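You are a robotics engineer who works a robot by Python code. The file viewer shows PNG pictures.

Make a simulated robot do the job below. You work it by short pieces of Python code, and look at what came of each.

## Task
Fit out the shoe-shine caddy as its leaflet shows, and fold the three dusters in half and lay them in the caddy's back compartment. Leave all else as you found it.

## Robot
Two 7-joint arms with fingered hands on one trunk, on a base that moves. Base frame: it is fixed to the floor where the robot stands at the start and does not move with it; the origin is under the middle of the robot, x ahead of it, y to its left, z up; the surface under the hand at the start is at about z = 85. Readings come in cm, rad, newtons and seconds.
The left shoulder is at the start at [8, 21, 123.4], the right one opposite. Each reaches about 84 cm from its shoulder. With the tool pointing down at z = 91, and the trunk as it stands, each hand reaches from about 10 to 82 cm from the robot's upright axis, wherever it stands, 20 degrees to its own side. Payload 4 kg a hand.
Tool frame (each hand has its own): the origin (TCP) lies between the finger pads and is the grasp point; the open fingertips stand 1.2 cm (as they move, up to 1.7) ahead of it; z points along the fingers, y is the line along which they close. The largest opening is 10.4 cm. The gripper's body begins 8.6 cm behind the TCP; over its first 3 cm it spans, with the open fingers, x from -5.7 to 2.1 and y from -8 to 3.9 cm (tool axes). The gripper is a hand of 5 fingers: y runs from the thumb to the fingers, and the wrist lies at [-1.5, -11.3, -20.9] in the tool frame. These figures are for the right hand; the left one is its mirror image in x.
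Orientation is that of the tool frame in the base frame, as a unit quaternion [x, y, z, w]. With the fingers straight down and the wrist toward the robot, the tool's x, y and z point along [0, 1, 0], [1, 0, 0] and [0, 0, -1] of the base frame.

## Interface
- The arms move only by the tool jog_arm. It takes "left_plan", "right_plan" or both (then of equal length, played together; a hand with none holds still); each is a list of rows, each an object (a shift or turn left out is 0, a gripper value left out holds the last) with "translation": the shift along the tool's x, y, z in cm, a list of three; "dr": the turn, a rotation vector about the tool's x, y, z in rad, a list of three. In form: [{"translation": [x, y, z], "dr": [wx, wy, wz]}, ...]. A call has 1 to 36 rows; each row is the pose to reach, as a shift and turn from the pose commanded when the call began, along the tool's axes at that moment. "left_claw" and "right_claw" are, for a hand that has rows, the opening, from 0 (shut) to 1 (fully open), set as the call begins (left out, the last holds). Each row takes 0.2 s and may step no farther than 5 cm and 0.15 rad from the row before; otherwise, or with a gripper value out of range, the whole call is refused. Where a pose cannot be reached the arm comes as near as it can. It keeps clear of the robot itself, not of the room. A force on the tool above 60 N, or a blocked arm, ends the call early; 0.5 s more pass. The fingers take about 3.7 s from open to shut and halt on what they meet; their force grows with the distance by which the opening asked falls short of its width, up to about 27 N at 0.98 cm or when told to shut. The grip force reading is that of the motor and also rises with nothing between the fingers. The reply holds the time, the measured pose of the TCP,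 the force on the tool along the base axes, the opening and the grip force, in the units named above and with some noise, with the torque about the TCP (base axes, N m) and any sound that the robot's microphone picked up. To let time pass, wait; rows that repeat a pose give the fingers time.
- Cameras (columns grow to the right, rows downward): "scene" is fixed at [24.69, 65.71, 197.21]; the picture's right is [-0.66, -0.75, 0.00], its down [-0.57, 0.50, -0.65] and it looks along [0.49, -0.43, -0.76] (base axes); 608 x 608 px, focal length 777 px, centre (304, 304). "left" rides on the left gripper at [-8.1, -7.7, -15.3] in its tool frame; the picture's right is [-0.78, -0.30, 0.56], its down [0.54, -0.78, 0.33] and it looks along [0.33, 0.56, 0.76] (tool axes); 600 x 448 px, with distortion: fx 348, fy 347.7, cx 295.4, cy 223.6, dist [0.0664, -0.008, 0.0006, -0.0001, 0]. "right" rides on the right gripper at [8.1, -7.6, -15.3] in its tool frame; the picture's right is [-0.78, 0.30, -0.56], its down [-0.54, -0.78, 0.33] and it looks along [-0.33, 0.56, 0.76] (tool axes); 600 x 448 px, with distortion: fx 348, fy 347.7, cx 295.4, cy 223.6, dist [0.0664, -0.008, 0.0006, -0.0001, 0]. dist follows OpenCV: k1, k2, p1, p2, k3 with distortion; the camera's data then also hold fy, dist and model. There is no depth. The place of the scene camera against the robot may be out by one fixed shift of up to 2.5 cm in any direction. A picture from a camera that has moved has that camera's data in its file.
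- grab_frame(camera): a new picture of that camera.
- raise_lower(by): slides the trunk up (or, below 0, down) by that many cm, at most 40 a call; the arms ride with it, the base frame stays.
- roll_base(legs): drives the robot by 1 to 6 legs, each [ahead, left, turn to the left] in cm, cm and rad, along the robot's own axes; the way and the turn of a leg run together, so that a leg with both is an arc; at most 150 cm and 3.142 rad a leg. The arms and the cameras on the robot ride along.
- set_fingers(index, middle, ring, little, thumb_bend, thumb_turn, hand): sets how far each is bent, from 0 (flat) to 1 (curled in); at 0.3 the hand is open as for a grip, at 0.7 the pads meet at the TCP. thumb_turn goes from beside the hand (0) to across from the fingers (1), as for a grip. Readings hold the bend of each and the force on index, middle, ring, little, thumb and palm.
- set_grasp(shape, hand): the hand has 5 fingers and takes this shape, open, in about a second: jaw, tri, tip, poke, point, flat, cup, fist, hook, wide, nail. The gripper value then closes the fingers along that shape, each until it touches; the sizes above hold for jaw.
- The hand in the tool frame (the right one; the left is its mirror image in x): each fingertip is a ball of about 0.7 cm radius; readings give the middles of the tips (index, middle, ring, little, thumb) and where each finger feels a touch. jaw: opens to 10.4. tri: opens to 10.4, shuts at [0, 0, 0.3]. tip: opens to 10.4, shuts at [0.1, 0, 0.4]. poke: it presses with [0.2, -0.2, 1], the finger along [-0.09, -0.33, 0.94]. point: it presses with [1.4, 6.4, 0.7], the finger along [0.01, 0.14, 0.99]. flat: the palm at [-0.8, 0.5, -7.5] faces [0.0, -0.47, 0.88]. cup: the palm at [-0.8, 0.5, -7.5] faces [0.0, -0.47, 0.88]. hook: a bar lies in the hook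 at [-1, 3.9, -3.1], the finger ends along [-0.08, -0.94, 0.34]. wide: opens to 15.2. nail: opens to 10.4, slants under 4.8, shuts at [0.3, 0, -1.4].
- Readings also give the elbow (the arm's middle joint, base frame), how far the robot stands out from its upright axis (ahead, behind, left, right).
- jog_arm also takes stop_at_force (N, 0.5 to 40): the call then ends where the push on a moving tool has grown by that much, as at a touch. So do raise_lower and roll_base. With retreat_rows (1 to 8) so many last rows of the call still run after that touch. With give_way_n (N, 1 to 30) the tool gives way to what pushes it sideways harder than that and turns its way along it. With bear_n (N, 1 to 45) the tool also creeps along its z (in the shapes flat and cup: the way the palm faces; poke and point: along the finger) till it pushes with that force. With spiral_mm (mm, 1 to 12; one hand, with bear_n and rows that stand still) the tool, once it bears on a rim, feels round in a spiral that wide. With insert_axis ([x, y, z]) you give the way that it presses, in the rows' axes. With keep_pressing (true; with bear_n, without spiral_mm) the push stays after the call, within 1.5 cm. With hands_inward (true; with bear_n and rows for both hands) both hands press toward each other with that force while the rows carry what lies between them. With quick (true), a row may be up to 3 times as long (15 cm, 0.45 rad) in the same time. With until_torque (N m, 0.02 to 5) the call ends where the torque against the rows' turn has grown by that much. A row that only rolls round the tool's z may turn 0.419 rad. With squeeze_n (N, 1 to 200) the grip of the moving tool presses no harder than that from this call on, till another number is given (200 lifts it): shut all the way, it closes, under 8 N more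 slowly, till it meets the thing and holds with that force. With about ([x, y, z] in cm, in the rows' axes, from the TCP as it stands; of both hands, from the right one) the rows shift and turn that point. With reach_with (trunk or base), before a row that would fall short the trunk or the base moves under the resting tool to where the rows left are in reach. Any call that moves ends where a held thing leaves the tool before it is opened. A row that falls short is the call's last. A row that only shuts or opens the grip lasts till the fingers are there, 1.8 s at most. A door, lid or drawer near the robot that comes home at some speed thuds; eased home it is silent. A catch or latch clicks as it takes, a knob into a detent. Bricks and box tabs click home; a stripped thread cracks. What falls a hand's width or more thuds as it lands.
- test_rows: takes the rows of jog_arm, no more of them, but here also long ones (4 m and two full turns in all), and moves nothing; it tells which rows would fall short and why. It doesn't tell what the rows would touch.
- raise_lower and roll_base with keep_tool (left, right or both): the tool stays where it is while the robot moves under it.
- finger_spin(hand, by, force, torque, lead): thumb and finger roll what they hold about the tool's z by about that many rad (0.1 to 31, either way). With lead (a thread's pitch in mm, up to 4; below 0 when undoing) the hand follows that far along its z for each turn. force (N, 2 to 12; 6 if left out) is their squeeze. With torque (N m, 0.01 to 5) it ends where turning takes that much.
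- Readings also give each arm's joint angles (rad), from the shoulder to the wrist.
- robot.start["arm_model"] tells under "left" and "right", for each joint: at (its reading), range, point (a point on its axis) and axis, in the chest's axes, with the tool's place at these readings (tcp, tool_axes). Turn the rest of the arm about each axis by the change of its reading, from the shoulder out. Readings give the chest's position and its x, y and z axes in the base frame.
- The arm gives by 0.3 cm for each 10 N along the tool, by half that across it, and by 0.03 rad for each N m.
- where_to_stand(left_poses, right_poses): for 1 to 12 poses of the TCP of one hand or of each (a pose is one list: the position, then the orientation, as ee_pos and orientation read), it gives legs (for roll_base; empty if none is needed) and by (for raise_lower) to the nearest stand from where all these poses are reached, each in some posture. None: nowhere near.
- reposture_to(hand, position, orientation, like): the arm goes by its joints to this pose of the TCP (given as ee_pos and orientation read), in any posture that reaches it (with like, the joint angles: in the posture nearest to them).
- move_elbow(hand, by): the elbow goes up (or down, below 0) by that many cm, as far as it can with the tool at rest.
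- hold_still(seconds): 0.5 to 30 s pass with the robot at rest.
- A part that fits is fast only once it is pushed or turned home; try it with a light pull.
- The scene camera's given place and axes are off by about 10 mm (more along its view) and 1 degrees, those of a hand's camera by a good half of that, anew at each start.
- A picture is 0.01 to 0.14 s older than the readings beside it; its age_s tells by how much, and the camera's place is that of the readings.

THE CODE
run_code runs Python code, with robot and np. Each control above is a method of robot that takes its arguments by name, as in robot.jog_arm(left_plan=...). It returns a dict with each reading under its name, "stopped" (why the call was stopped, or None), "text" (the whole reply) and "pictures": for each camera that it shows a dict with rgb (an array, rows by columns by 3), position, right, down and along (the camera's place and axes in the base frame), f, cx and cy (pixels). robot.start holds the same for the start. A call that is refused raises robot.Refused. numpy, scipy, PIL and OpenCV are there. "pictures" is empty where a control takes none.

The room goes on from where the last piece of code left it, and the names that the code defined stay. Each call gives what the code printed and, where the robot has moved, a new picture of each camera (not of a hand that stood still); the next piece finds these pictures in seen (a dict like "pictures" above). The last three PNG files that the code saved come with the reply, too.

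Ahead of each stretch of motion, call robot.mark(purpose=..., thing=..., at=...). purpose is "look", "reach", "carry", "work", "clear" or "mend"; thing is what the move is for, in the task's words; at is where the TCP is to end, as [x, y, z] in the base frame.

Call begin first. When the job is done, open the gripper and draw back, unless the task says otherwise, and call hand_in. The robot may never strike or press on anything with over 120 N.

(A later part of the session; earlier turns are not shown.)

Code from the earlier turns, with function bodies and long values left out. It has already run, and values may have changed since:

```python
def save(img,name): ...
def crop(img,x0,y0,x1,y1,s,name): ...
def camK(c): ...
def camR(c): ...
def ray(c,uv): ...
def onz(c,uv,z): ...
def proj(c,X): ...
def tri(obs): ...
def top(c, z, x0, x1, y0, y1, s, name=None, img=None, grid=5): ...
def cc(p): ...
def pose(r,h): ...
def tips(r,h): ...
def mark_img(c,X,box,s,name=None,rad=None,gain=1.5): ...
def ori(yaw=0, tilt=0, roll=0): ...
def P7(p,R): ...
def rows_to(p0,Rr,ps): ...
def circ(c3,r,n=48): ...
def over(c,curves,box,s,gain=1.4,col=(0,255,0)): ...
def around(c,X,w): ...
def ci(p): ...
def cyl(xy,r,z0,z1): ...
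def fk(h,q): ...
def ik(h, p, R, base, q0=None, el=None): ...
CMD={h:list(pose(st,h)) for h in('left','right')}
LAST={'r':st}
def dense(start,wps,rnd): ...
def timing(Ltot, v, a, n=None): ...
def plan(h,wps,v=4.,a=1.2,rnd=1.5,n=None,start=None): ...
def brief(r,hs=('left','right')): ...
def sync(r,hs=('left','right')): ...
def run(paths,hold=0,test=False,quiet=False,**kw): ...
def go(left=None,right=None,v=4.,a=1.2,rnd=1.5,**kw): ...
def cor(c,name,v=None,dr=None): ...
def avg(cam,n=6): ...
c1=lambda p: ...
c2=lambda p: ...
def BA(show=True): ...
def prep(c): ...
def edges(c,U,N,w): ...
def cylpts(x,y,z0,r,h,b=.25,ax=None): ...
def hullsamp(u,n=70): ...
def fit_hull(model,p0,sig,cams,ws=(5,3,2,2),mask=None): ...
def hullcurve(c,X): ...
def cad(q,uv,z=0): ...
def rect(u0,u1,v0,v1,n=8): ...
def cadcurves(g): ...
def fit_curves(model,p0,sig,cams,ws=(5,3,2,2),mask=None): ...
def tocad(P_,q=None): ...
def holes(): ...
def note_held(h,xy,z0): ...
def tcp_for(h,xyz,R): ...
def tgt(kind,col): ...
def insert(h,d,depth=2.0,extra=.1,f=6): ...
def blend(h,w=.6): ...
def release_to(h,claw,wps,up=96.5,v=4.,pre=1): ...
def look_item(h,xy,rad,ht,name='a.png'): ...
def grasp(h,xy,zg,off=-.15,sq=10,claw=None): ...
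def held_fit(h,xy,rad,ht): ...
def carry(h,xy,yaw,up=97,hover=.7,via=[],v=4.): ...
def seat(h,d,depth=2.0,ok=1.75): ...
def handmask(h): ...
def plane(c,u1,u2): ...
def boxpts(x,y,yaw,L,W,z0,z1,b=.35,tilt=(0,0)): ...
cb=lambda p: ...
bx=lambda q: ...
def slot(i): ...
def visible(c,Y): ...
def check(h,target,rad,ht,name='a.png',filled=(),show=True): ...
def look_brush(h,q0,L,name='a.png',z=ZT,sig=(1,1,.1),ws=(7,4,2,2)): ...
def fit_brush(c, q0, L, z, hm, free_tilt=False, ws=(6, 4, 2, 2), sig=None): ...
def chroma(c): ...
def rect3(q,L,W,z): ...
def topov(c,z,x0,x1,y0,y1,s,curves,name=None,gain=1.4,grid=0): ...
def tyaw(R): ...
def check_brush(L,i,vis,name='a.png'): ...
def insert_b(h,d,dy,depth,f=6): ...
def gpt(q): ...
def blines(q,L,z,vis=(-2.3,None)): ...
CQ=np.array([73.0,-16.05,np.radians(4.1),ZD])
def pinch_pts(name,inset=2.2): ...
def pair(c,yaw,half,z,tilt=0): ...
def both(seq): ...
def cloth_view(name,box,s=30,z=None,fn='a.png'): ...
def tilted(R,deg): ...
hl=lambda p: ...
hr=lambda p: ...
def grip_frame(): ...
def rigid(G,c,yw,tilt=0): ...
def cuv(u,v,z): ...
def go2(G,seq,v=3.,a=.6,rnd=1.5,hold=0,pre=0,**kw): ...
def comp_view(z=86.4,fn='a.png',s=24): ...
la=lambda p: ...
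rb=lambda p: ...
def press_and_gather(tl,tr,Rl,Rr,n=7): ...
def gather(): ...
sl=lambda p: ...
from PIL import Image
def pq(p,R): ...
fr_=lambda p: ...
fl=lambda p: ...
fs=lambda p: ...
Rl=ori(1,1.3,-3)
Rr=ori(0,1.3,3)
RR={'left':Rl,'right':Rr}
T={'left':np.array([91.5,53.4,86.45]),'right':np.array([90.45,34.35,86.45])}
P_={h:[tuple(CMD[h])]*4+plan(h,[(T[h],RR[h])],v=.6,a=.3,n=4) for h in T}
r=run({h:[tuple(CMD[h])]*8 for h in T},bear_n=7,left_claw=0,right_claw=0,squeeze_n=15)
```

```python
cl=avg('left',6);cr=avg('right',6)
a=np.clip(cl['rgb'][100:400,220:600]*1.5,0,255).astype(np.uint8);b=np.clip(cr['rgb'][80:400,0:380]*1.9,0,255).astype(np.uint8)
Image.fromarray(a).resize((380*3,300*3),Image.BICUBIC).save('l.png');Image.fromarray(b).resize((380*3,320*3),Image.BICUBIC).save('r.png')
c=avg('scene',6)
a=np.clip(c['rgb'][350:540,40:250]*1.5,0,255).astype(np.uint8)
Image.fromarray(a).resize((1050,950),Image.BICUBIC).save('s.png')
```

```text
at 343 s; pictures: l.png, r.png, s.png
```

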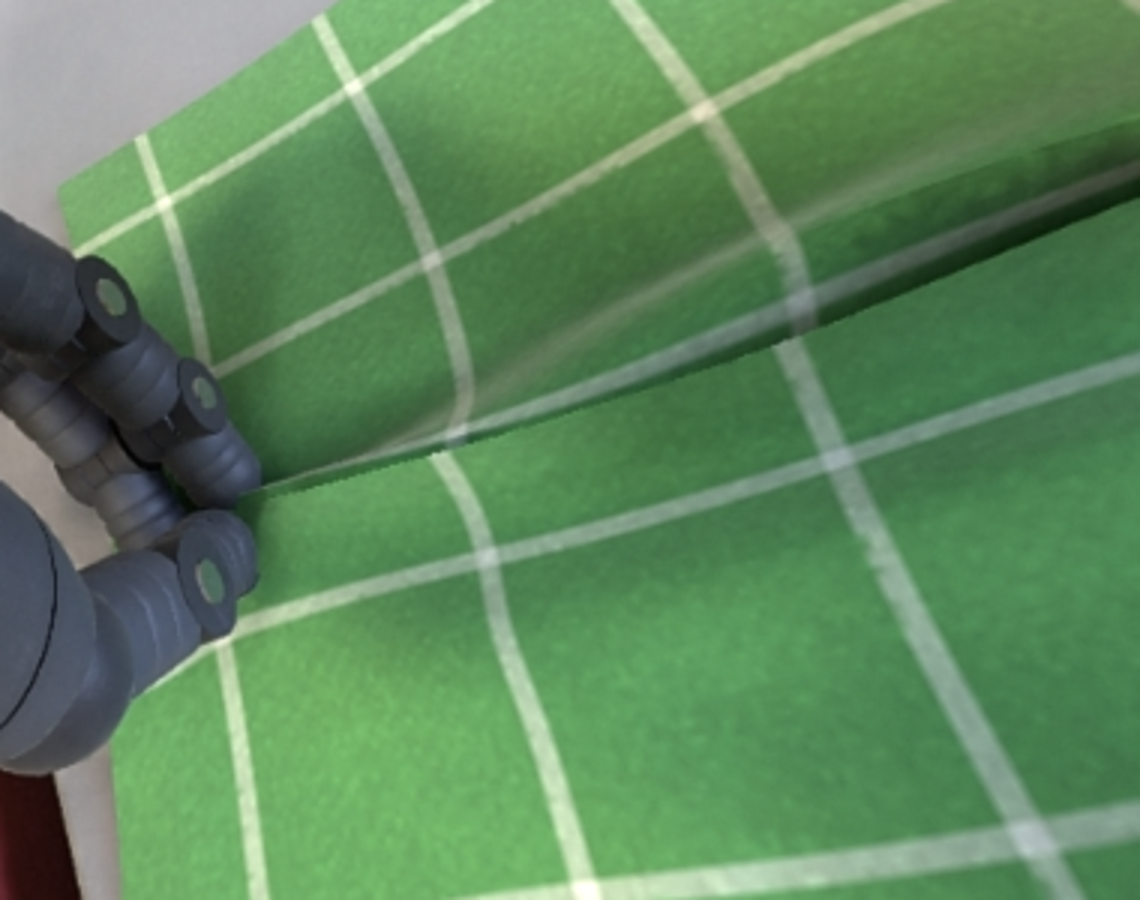

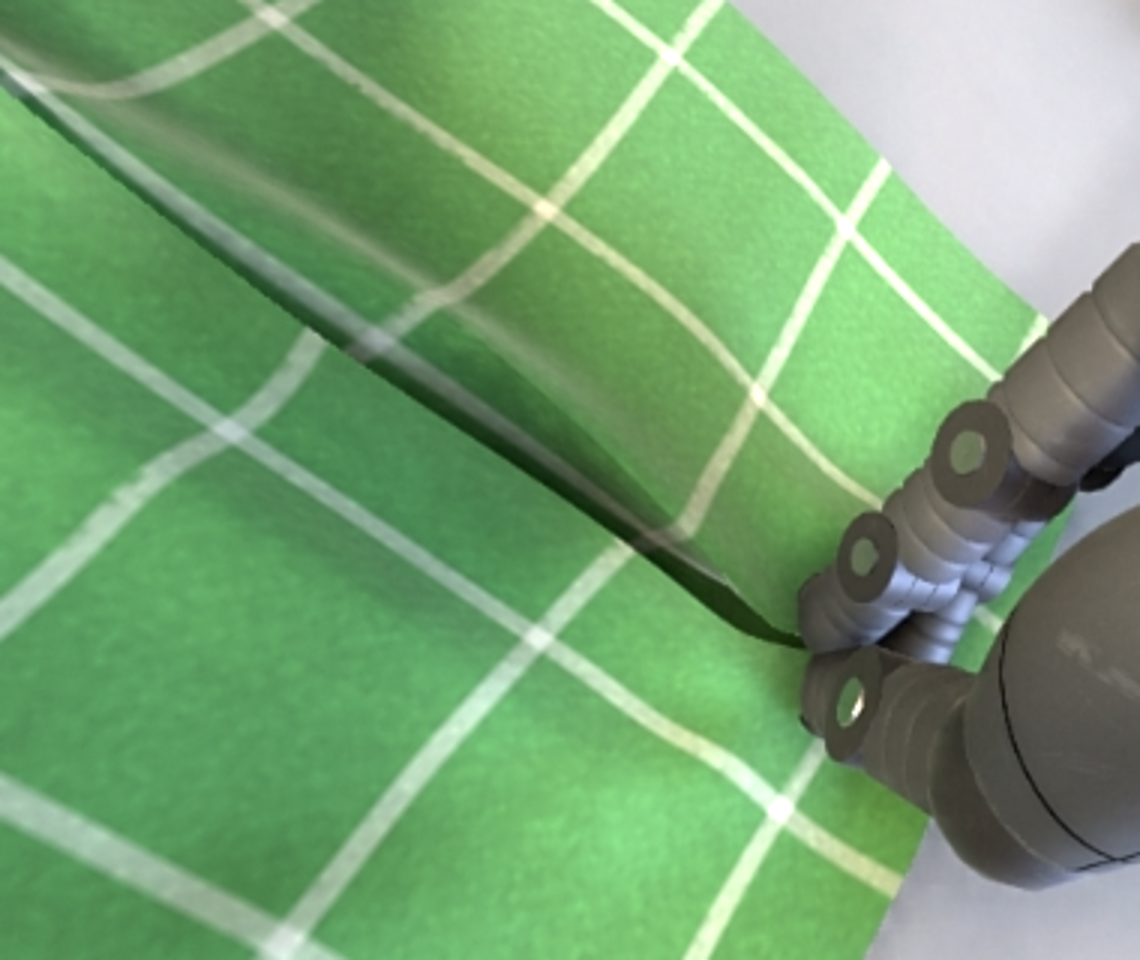

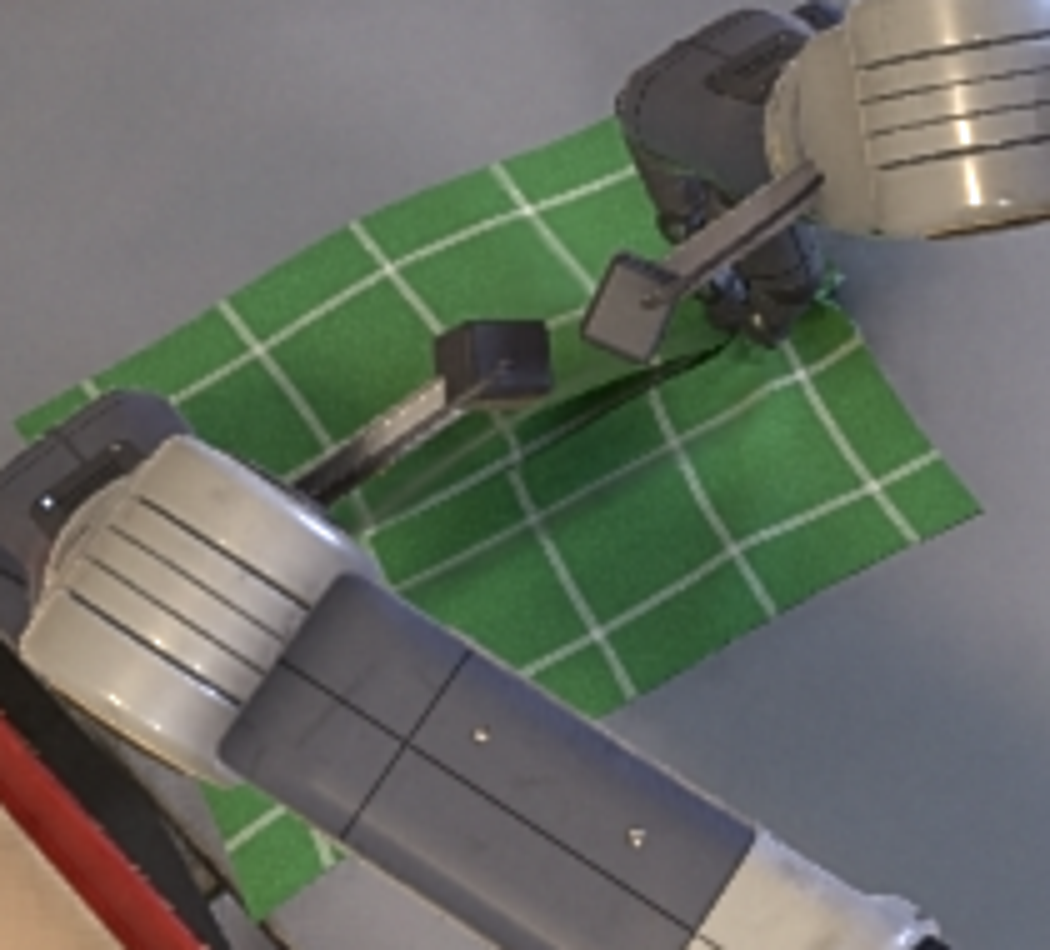

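```python
G=grip_frame();c0=G[0];print(c0,np.degrees(G[1]))
robot.mark(purpose='work',thing='green duster (fold in half)',at=[c0[0],c0[1],91.5])
r=go2(G,[(c0+[0,0,5.4],G[1])],v=.8,a=.3,rnd=1.)
for h in('left','right'): print(np.round(tips(r,h)[[0,1,4]],2).tolist())
c=avg('scene',4)
a=np.clip(c['rgb'][330:560,20:270]*1.5,0,255).astype(np.uint8)
Image.fromarray(a).resize((1000,920),Image.BICUBIC).save('s.png')
```

```text
[90.99 43.97 86.13] -2.9464473800123416
t 345.5 stopped None base [38.16, 15.51, -0.002] chest z 128.42 | 
  left [91.41 53.49 90.89] dcmd [-0.07  0.   -0.55] [-0.09  0.41  0.07] F [-0.4, 0.4, -1.8] w 0.78 g 14.9 ff [0.0, 0.0, 0.0, 0.0, 0.0, 0.1] elb [52.0, 48.7, 101.4] q [ 1.03  0.5  -0.72  1.48  0.55 -1.23 -0.25]
  right [90.55 34.37 91.23] dcmd [ 0.05 -0.08 -0.39] [-0.24  0.25 -0.16] F [0.2, -1.1, -0.9] w 0.0 g 14.9 ff [0.0, 0.1, 0.1, 0.0, 0.1, 0.1] elb [63.9, 5.8, 106.8] q [-0.61  0.82 -0.54  0.94 -0.18 -1.3   1.1 ]
  >> ["left joints allow a turn about the tool's z of: [1.92, -2.967]", "right joints allow a turn about the tool's z of: [0.698, -1.92]"]
[[92.44, 52.69, 90.63], [92.19, 54.29, 90.7], [91.15, 53.21, 90.95]]
[[90.05, 35.12, 91.09], [90.37, 33.58, 90.92], [89.4, 34.63, 90.99]]
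at 346 s; pictures: scene, right, left, s.png
```

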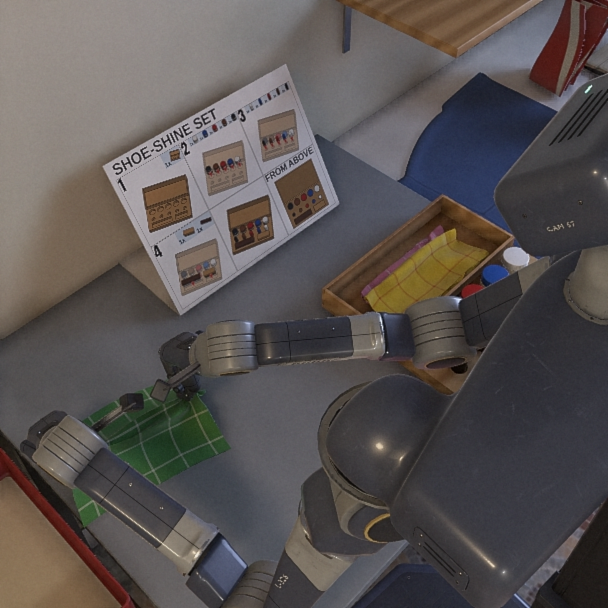

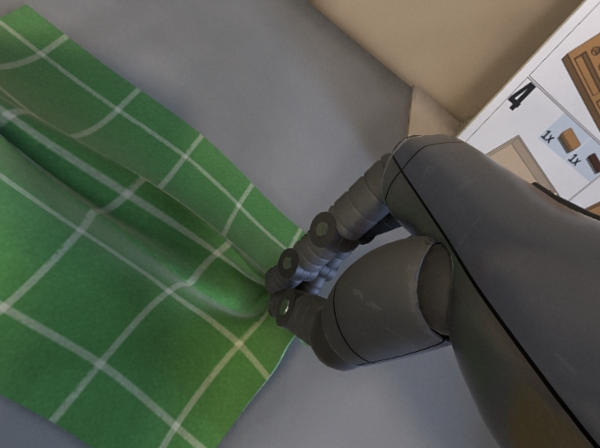

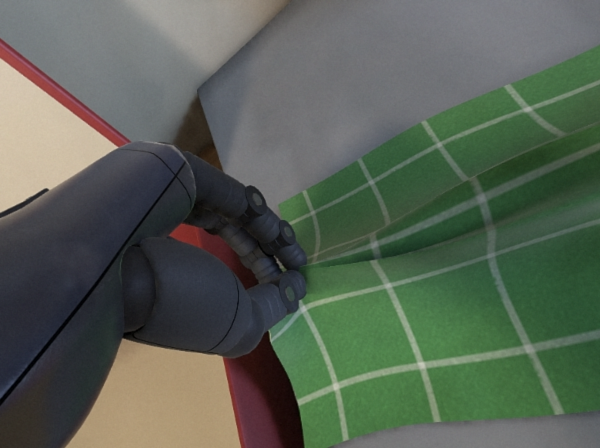

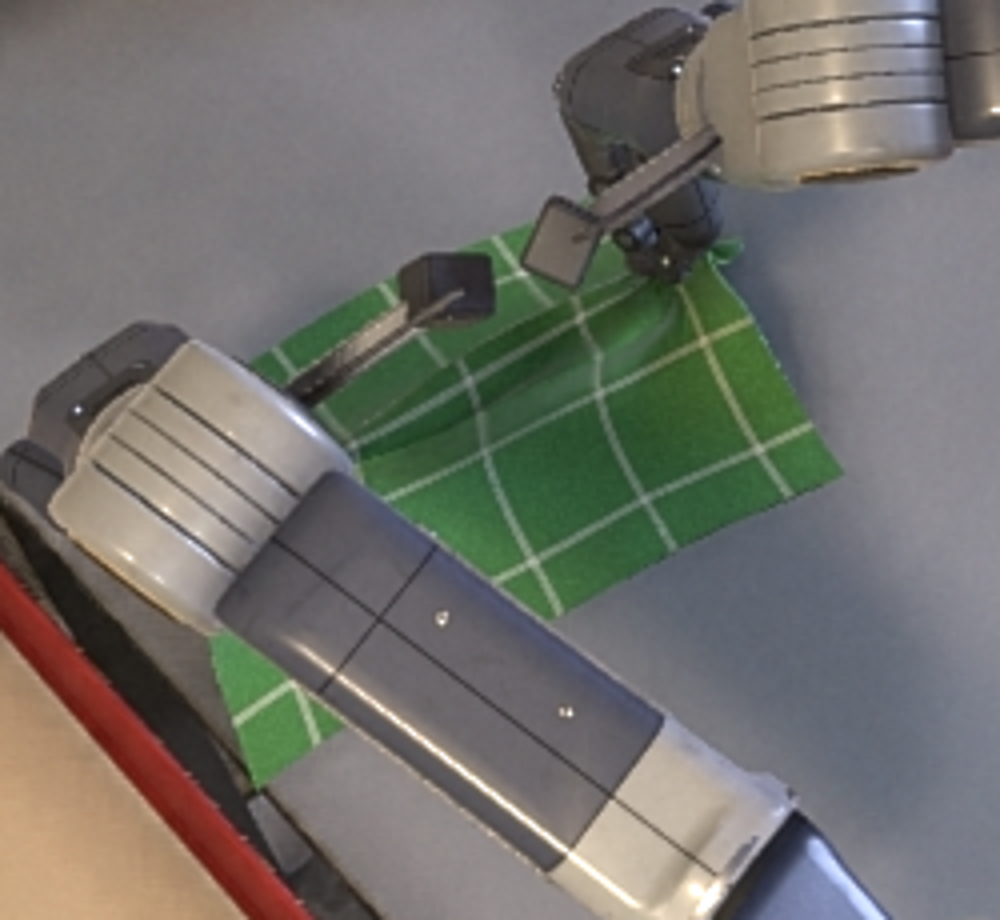

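```python
G=grip_frame();c0=G[0];print(c0,np.degrees(G[1]))
robot.mark(purpose='work',thing='green duster (fold in half)',at=[90,42,103])
r=go2(G,[(c0+[0,0,5],G[1]),(np.array([90.3,42.5,103.3]),np.radians(-1.5))],v=1.4,a=.3,rnd=2.)
for h in('left','right'): print(np.round(tips(r,h)[[0,1,4]],2).tolist())
c=avg('scene',4)
a=np.clip(c['rgb'][290:520,20:270]*1.5,0,255).astype(np.uint8)
Image.fromarray(a).resize((1000,920),Image.BICUBIC).save('s.png')
```

```text
[90.99 43.95 91.34] -2.797673064189864
t 349.0 stopped None base [38.16, 15.51, -0.002] chest z 128.44 | 
  left [ 90.6   52.06 102.84] dcmd [ 0.05  0.02 -0.34] [-0.23  0.27 -0.04] F [-1.3, -0.7, -2.1] w 0.78 g 14.9 ff [0.1, 0.0, 0.0, 0.1, 0.0, 0.0] elb [55.4, 52.5, 104.4] q [ 0.99  0.7  -0.67  1.69  0.6  -1.54 -0.03]
  right [ 90.13  32.99 103.16] dcmd [ 0.08  0.03 -0.26] [-0.25  0.19  0.07] F [-0.6, -0.5, -0.9] w 0.0 g 14.7 ff [0.0, 0.0, 0.1, 0.0, 0.0, 0.0] elb [66.1, 6.5, 109.3] q [-0.58  0.94 -0.48  1.18 -0.12 -1.59  0.93]
  >> ["left joints allow a turn about the tool's z of: [2.793, -1.222]", "right joints allow a turn about the tool's z of: [1.047, -2.269]"]
[[91.65, 51.28, 102.58], [91.36, 52.87, 102.65], [90.35, 51.77, 102.9]]
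[[89.68, 33.87, 103.03], [89.97, 32.2, 102.86], [89.01, 33.22, 102.96]]
at 349 s; pictures: scene, right, left, s.png
```

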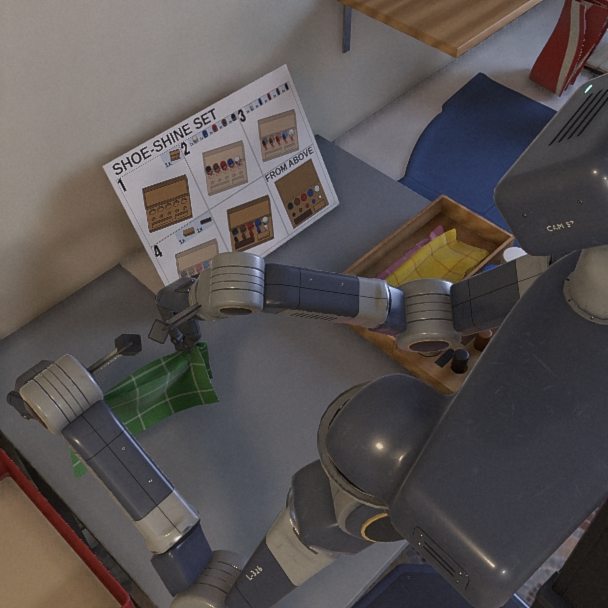

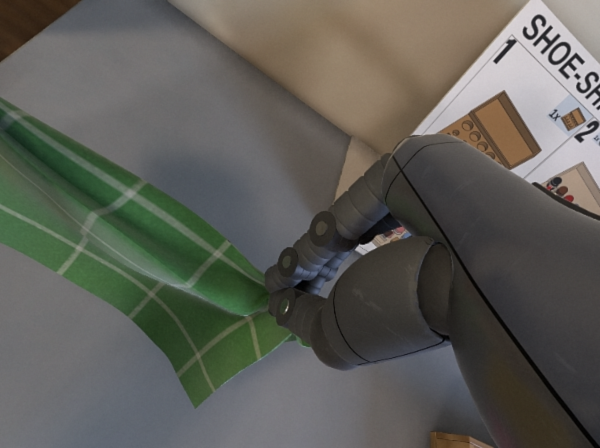

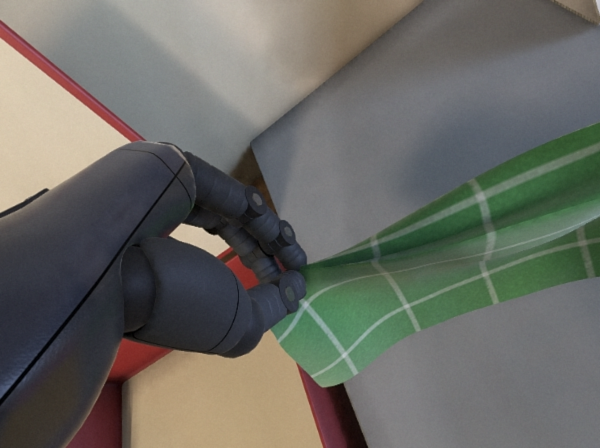

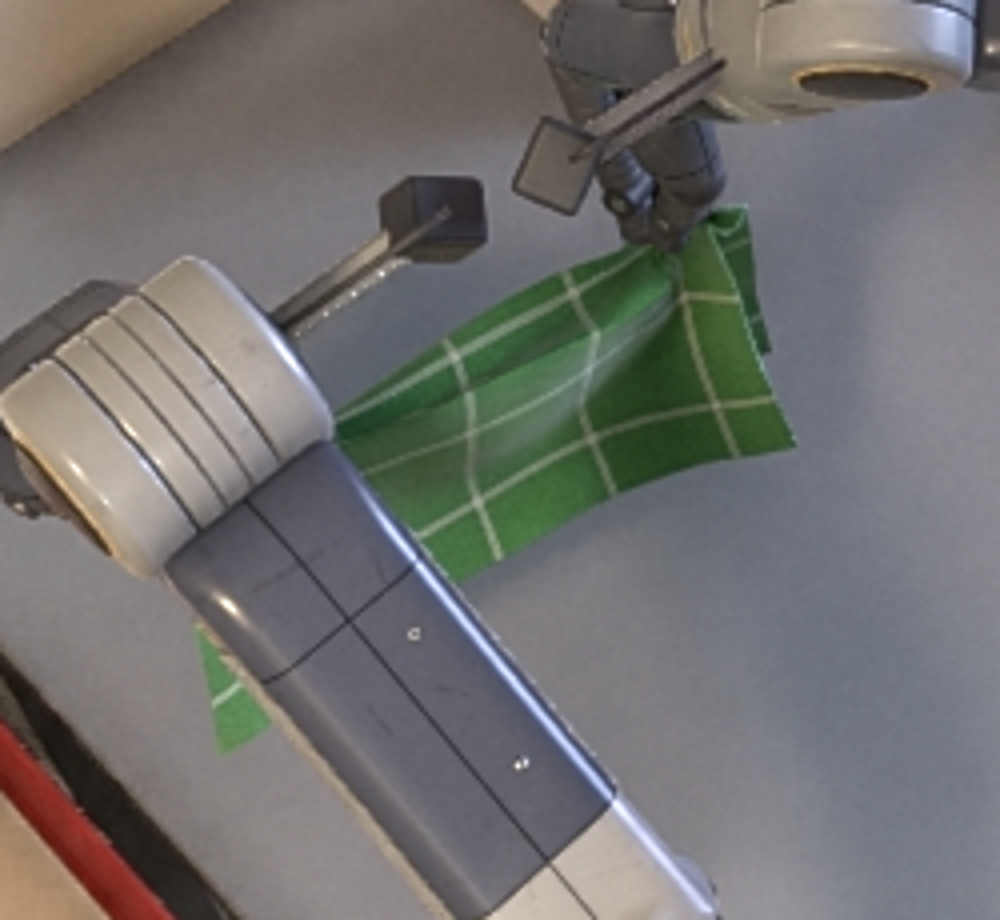

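```python
cl=avg('left',6);cr=avg('right',6);CL=cor(cl,'left');CR=cor(cr,'right');cs=cor(c,'scene')
a=np.clip(cl['rgb'][100:420,240:600]*1.5,0,255).astype(np.uint8);b=np.clip(cr['rgb'][80:420,0:360]*1.9,0,255).astype(np.uint8)
Image.fromarray(a).resize((360*3,320*3),Image.BICUBIC).save('l.png');Image.fromarray(b).resize((360*3,340*3),Image.BICUBIC).save('r.png')
for n,a,b in[('L3 edge',(497,303),(60,273)),('L3 near2',(490,254),(87,230)),('L3 mid',(482,196),(128,193)),('L3 top',(474,180),(143,181)),('L4 edge',(594,276),(130,318)),('L4 near1',(582,243),(153,293))]:
    X,e=tri([(CL,np.array(a,float)),(CR,np.array(b,float))]);print(n,np.round(X,2),e)
fs=lambda p:np.array([20+(p[0]+.5)*.25-.5,290+(p[1]+.5)*.25-.5])
for n,a,b in[('NR corner',(795,446),(196,408)),('L5 edge',(735,456),(214,391)),('L4 edge',(614,493),(130,318)),('L3 edge',(498,558),(60,273)),('L5 near2',(684,297),(250,318))]:
    X,e=tri([(cs,fs(a)),(CR,np.array(b,float))]);print(n,np.round(X,2),e)
X,e=tri([(cs,fs((222,752))),(CL,np.array((325,387.)))]);print('NL',np.round(X,2),e)
```

```text
L3 edge [87.99 43.39 92.54] [0.06, 0.06]
L3 near2 [88.76 42.71 99.18] [0.04, 0.04]
L3 mid [ 90.17  41.92 102.15] [0.04, 0.04]
L3 top [ 91.11  41.77 102.08] [0.02, 0.02]
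L4 edge [87.34 38.53 92.92] [0.02, 0.02]
L4 near1 [88.85 38.25 94.4 ] [0.07, 0.07]
NR corner [84.34 32.19 93.21] [0.03, 0.03]
L5 edge [85.39 33.09 93.91] [1.23, 1.23]
L4 edge [87.33 38.57 93.13] [0.03, 0.03]
L3 edge [88.05 43.41 92.83] [0.09, 0.09]
L5 near2 [88.57 33.41 99.82] [0.04, 0.04]
NL [86.93 55.56 94.45] [0.16, 0.16]
at 349 s; pictures: l.png, r.png
```

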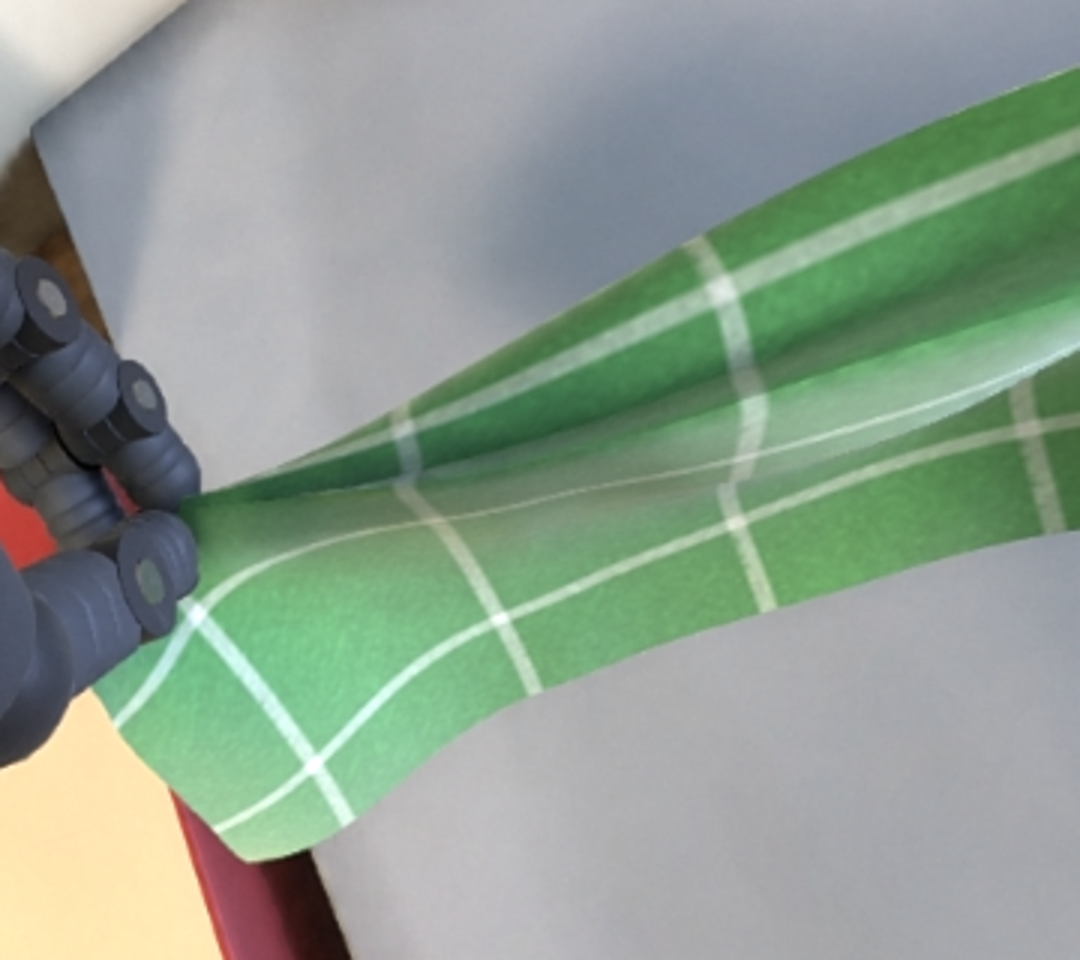

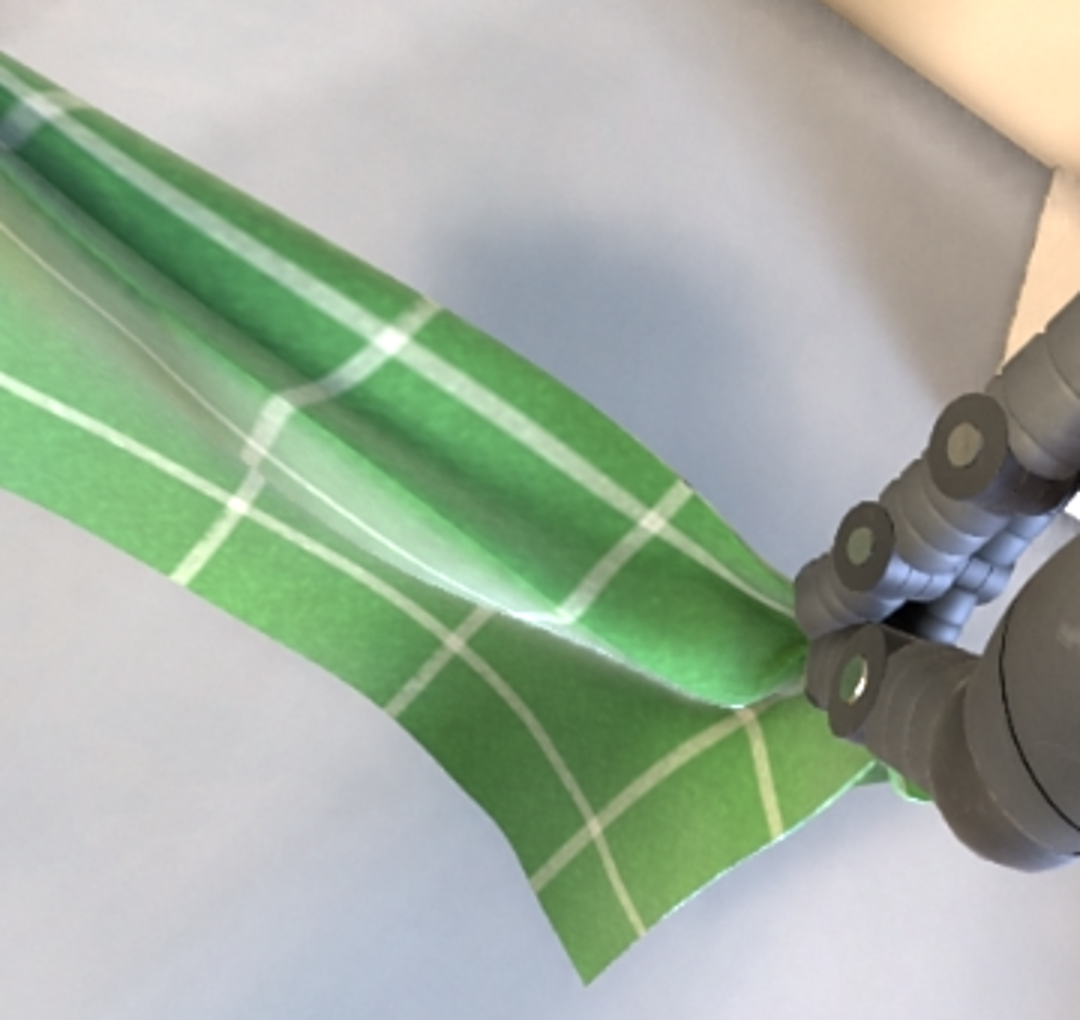

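```python
pR=np.array(LAST['r']['right_ee_pos'])
for z in(91,92,93,94,95):
    X=onz(cs,np.array([fs((770,352))]),z)[0];print(z,np.round(X,1),np.round(X-pR,1),round(np.linalg.norm(X-pR),1))
G=grip_frame();ycad=np.radians(CQ[2]) if abs(CQ[2])>1 else CQ[2];print(CQ,ycad)
seq=[(cuv(25.5,36,103.6),np.radians(1),4),(cuv(27,4,103),ycad,10),(cuv(26.5,0,97.6),ycad,12)]
go2(G,seq,v=3,a=.45,rnd=3,test=True)
go2(G,seq+[(cuv(20,0,96.8),ycad,14),(cuv(15.5,0,95.3),ycad,16),(cuv(11.5,0,93),ycad,17),(cuv(7.8,0,90.3),ycad,17)],v=4,a=.8,rnd=3,test=True)
```

```text
91 [89.9 29.4 91. ] [ -0.3  -3.5 -12.2] 12.7
92 [89.3 29.8 92. ] [ -0.9  -3.2 -11.2] 11.6
93 [88.6 30.1 93. ] [ -1.5  -2.9 -10.2] 10.7
94 [88.  30.5 94. ] [-2.1 -2.5 -9.2] 9.7
95 [87.4 30.8 95. ] [-2.7 -2.2 -8.2] 8.9
[ 73.   -16.05   0.07  87.93] 0.0715584993317675
27 rows: every row is in reach
left fingertips at the last pose, as now bent (base frame): [[100.0, -5.3, 97.1], [99.5, -3.7, 97.1], [96.7, -1.9, 103.2], [96.3, -0.8, 103.6], [98.6, -5.0, 97.1]]
right fingertips at the last pose, as now bent (base frame): [[99.6, -22.9, 97.4], [100.0, -24.5, 97.3], [98.5, -26.7, 103.8], [98.4, -27.9, 104.2], [99.0, -23.6, 97.2]]
26 rows: every row is in reach
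left fingertips at the last pose, as now bent (base frame): [[81.4, -6.6, 89.9], [80.8, -5.1, 89.9], [77.5, -3.3, 95.8], [77.1, -2.2, 96.1], [80.0, -6.3, 89.8]]
right fingertips at the last pose, as now bent (base frame): [[80.9, -24.2, 90.1], [81.4, -25.8, 90.0], [79.3, -28.0, 96.3], [79.2, -29.3, 96.7], [80.4, -25.0, 89.8]]
at 349 s; pictures: scene
```

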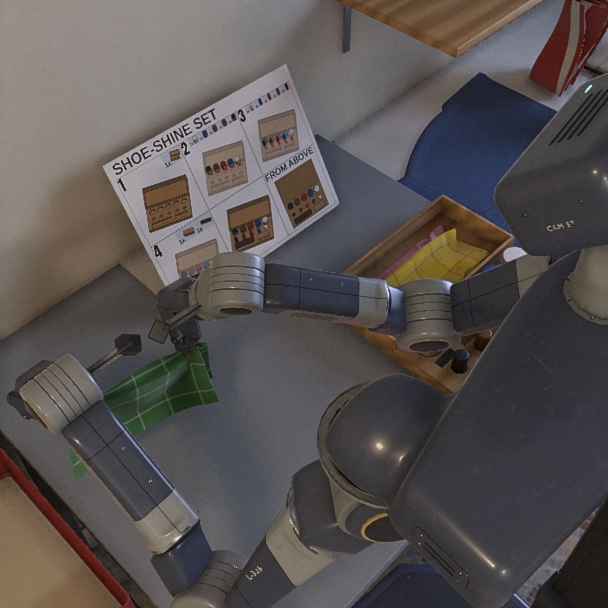

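```python
robot.mark(purpose='carry',thing='green duster',at=cuv(7.8,0,90.3).tolist())
r=go2(G,seq,v=2.7,a=.4,rnd=3)
for h in('left','right'): print(np.round(tips(r,h)[[0,1,4]],2).tolist())
c=avg('scene',4)
a=np.clip(c['rgb'][130:360,280:530]*1.5,0,255).astype(np.uint8)
Image.fromarray(a).resize((1000,920),Image.BICUBIC).save('s.png')
```

```text
t 356.5 stopped None base [38.16, 15.51, -0.002] chest z 128.41 | 
  left [98.85 -4.57 97.15] dcmd [ 0.1   0.07 -0.31] [ 0.07 -0.03  0.07] F [0.8, -0.9, -0.1] w 0.78 g 15.0 ff [0.0, 0.0, 0.1, 0.0, 0.0, 0.1] elb [69.2, 23.2, 114.2] q [-0.59  1.12 -0.89  0.62 -0.06 -1.22  1.38]
  right [100.   -23.72  97.63] dcmd [-0.11 -0.05 -0.11] [-0.14 -0.23 -0.07] F [-0.1, -1.6, 0.6] w 0.0 g 15.1 ff [0.0, 0.0, 0.0, 0.1, 0.0, 0.0] elb [59.7, -15.0, 103.5] q [ 0.61  0.66 -0.12  1.26  0.61 -1.2  -0.61]
  >> ["left joints allow a turn about the tool's z of: [1.745, -0.349]", "right joints allow a turn about the tool's z of: [1.92, -1.396]"]
[[100.0, -5.24, 97.12], [99.55, -3.69, 97.12], [98.62, -4.88, 97.16]]
[[99.81, -23.04, 97.23], [99.92, -24.5, 97.23], [99.08, -23.74, 97.14]]
at 357 s; pictures: scene, right, left, s.png
```

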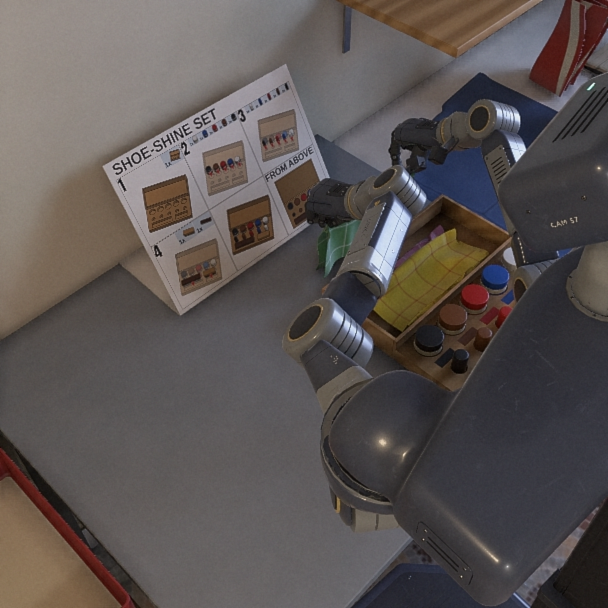

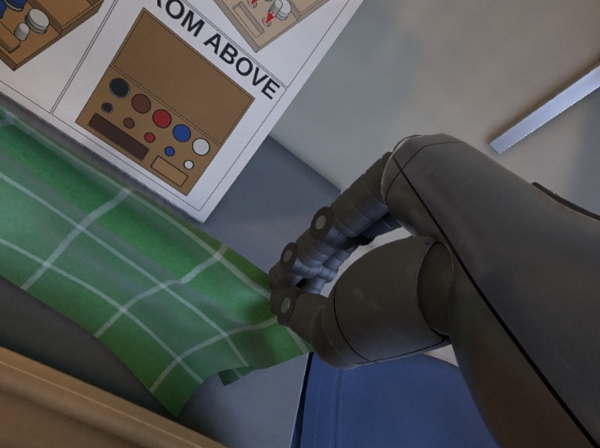

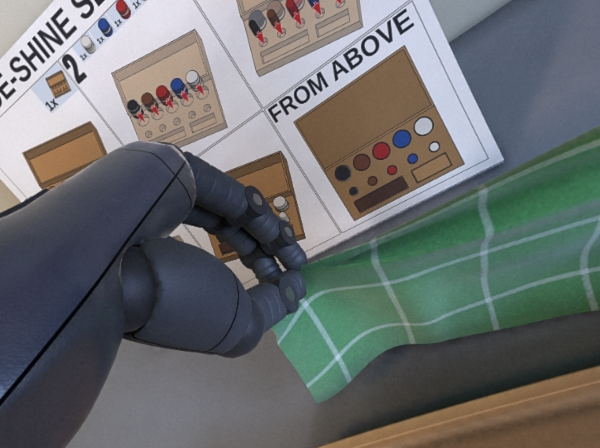

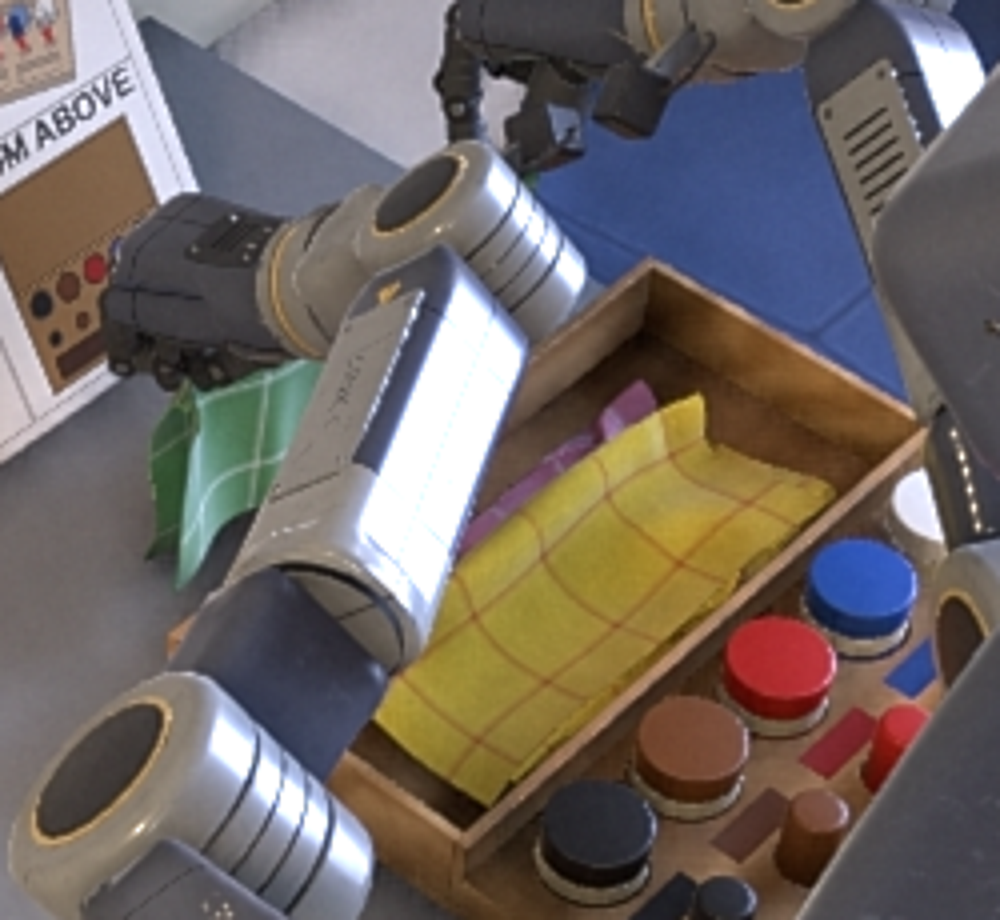

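```python
robot.mark(purpose='carry',thing='green duster',at=cuv(7.8,0,90.3).tolist())
r=go2(G,[(cuv(20,0,96.9),ycad,14),(cuv(15.3,0,95.4),ycad,16)],v=1.0,a=.3,rnd=2)
for h in('left','right'): print(np.round(tips(r,h)[[0,1,4]],2).tolist())
cl=avg('left',5);cr=avg('right',5);CL=cor(cl,'left');CR=cor(cr,'right')
comp_view(89.95)
c=avg('scene',4)
a=np.clip(c['rgb'][150:380,280:530]*1.5,0,255).astype(np.uint8)
Image.fromarray(a).resize((1000,920),Image.BICUBIC).save('s.png')
```

```text
t 360.9 stopped None base [38.16, 15.51, -0.002] chest z 128.37 | 
  left [87.64 -5.42 95.09] dcmd [ 0.06  0.02 -0.17] [ 0.2   0.39 -0.02] F [0.2, -0.5, 0.3] w 0.62 g 15.1 ff [0.1, 0.0, 0.0, 0.1, 0.1, 0.1] elb [66.4, 25.0, 109.2] q [-0.6   0.92 -1.    1.01 -0.21 -1.51  1.56]
  right [ 88.93 -24.51  95.54] dcmd [-0.01 -0.03  0.  ] [ 0.17  0.19 -0.25] F [0.5, 0.1, -1.8] w 0.0 g 15.3 ff [0.0, 0.0, 0.0, 0.1, 0.1, 0.0] elb [51.7, -10.7, 99.3] q [ 0.77  0.33 -0.04  1.62  0.73 -1.3  -0.79]
  >> ["left joints allow a turn about the tool's z of: [2.793, -0.873]", "right joints allow a turn about the tool's z of: [1.745, -2.793]"]
[[88.8, -6.15, 95.05], [88.16, -4.39, 95.01], [87.41, -5.73, 95.08]]
[[88.7, -23.81, 95.32], [88.88, -25.29, 95.13], [88.05, -24.52, 95.0]]
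at 361 s; pictures: scene, right, left, a.png, s.png
```

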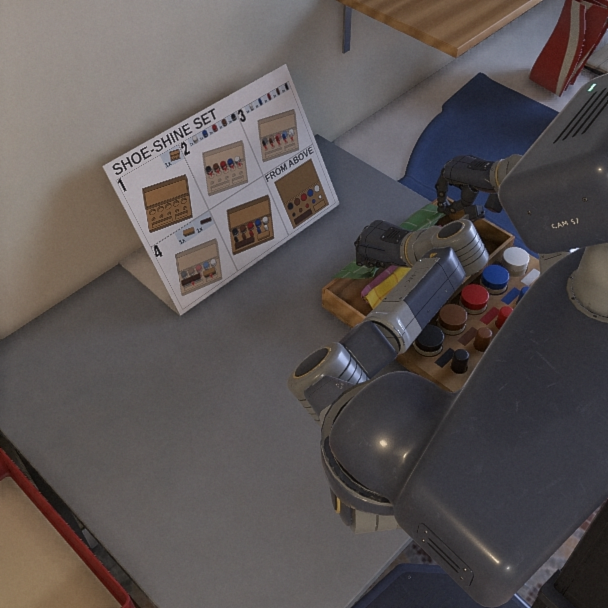

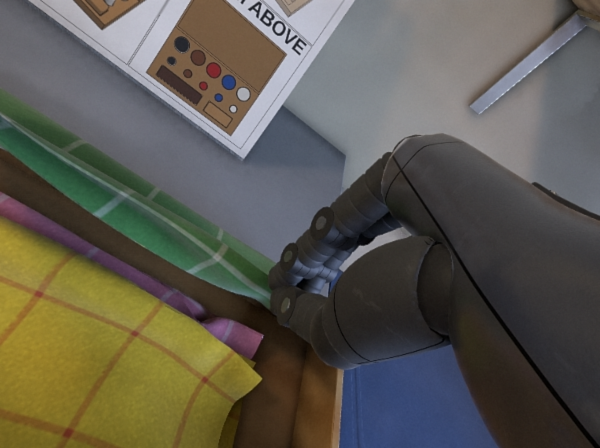

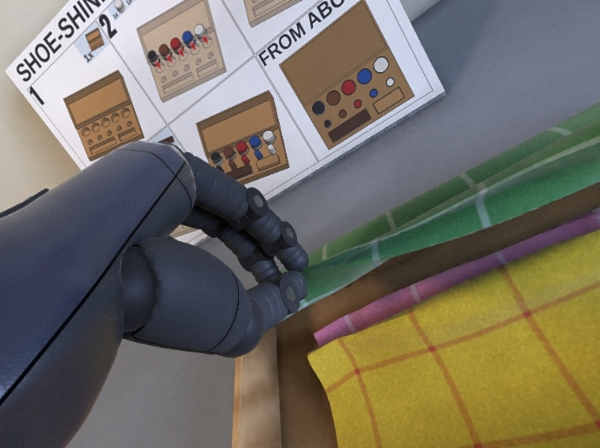

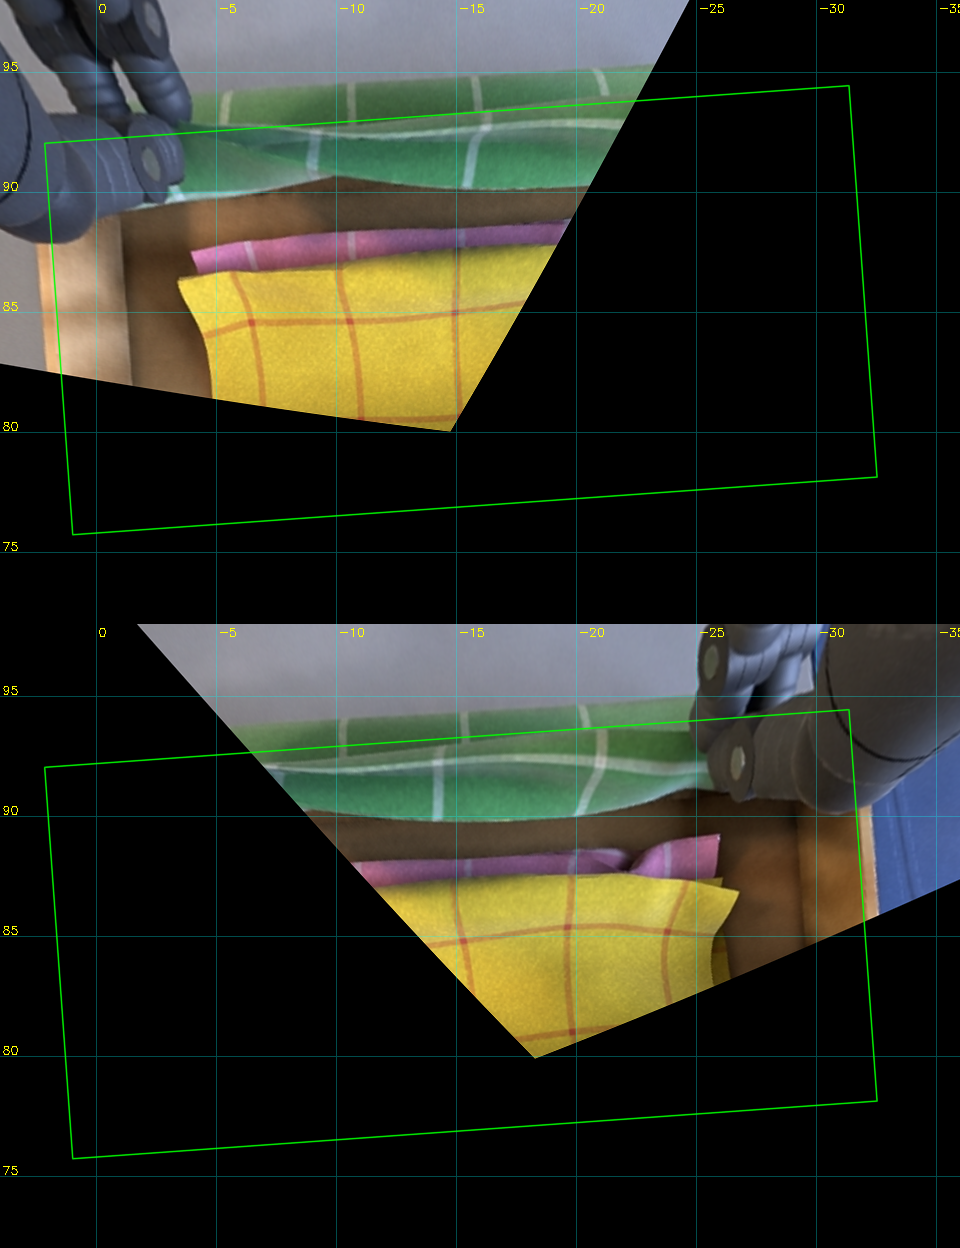

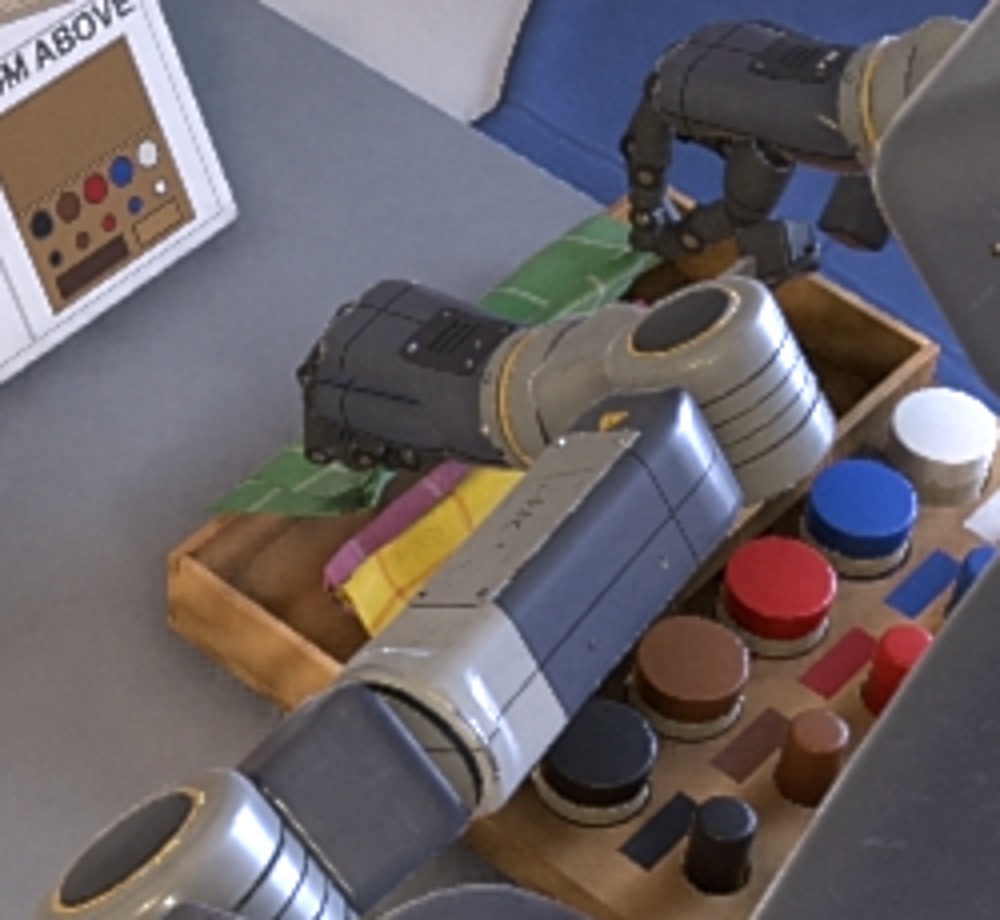

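```python
def uvz(X): 
    d=X[:2]-np.array(CQ[:2]);c_,s_=np.cos(CQ[2]),np.sin(CQ[2]);return np.round([c_*d[0]+s_*d[1],-s_*d[0]+c_*d[1],X[2]],2)
for n,a,b in[('Y L3 upper',(526,316),(40,296)),('Y L3 top',(504,266),(75,255)),('P L3',(503,257),(88,245)),('G L3 mid',(482,196),(128,193)),('G L3 low',(487,226),(97,217)),('G L3 far',(463,176),(158,188))]:
    X,e=tri([(CL,np.array(a,float)),(CR,np.array(b,float))]);print(n,uvz(X),e)
# scene picture from before (yellow has not moved)
cs=cor(c,'scene')
f0=lambda p:np.array([330+(p[0]+.5)/6-.5,190+(p[1]+.5)/6-.5])
for n,a,C,b in[('L1 up',(300,652),CL,(358,372)),('L2 up',(411,566),CL,(431,349)),('L3 up',(515,476),CL,(526,316)),('L4 up',(611,382),CR,(136,335)),('L5 up',(703,323),CR,(203,378)),('L3 low',(626,577),CL,(570,437)),('L4 low',(719,484),CR,(66,436)),('Ltip',(215,638),CL,(308,354)),('Rtip',(750,232),CR,(262,378)),('P Rtip',(663,211),CR,(263,334)),('P Ltip',(190,620),CL,(314,334))]:
    X,e=tri([(cs,f0(a)),(C,np.array(b,float))]);print(n,uvz(X),e)
```

```text
Y L3 upper [12.84  0.17 87.84] [0.07, 0.07]
Y L3 top [14.15 -0.1  90.39] [0.14, 0.14]
P L3 [14.59 -0.27 90.71] [0.0, 0.0]
G L3 mid [15.41 -0.62 94.43] [0.04, 0.04]
G L3 low [14.45 -0.18 93.36] [0.13, 0.13]
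G L3 far [19.91 -1.   91.44] [0.07, 0.07]
L1 up [13.57  9.88 87.01] [0.01, 0.01]
L2 up [13.18  5.14 87.37] [0.01, 0.01]
L3 up [13.13  0.14 87.53] [0.05, 0.05]
L4 up [13.16 -4.71 87.97] [0.13, 0.13]
L5 up [12.93 -9.24 87.47] [0.12, 0.12]
L3 low [ 7.93  1.38 87.93] [0.04, 0.04]
L4 low [ 8.5  -4.5  86.92] [0.17, 0.17]
Ltip [14.97 12.33 88.63] [0.02, 0.02]
Rtip [ 13.59 -12.11  89.11] [0.05, 0.05]
P Rtip [ 16.74 -11.78  88.22] [0.01, 0.01]
P Ltip [16.35 11.94 88.13] [0.11, 0.11]
at 361 s; pictures: none, as the robot has not moved
```

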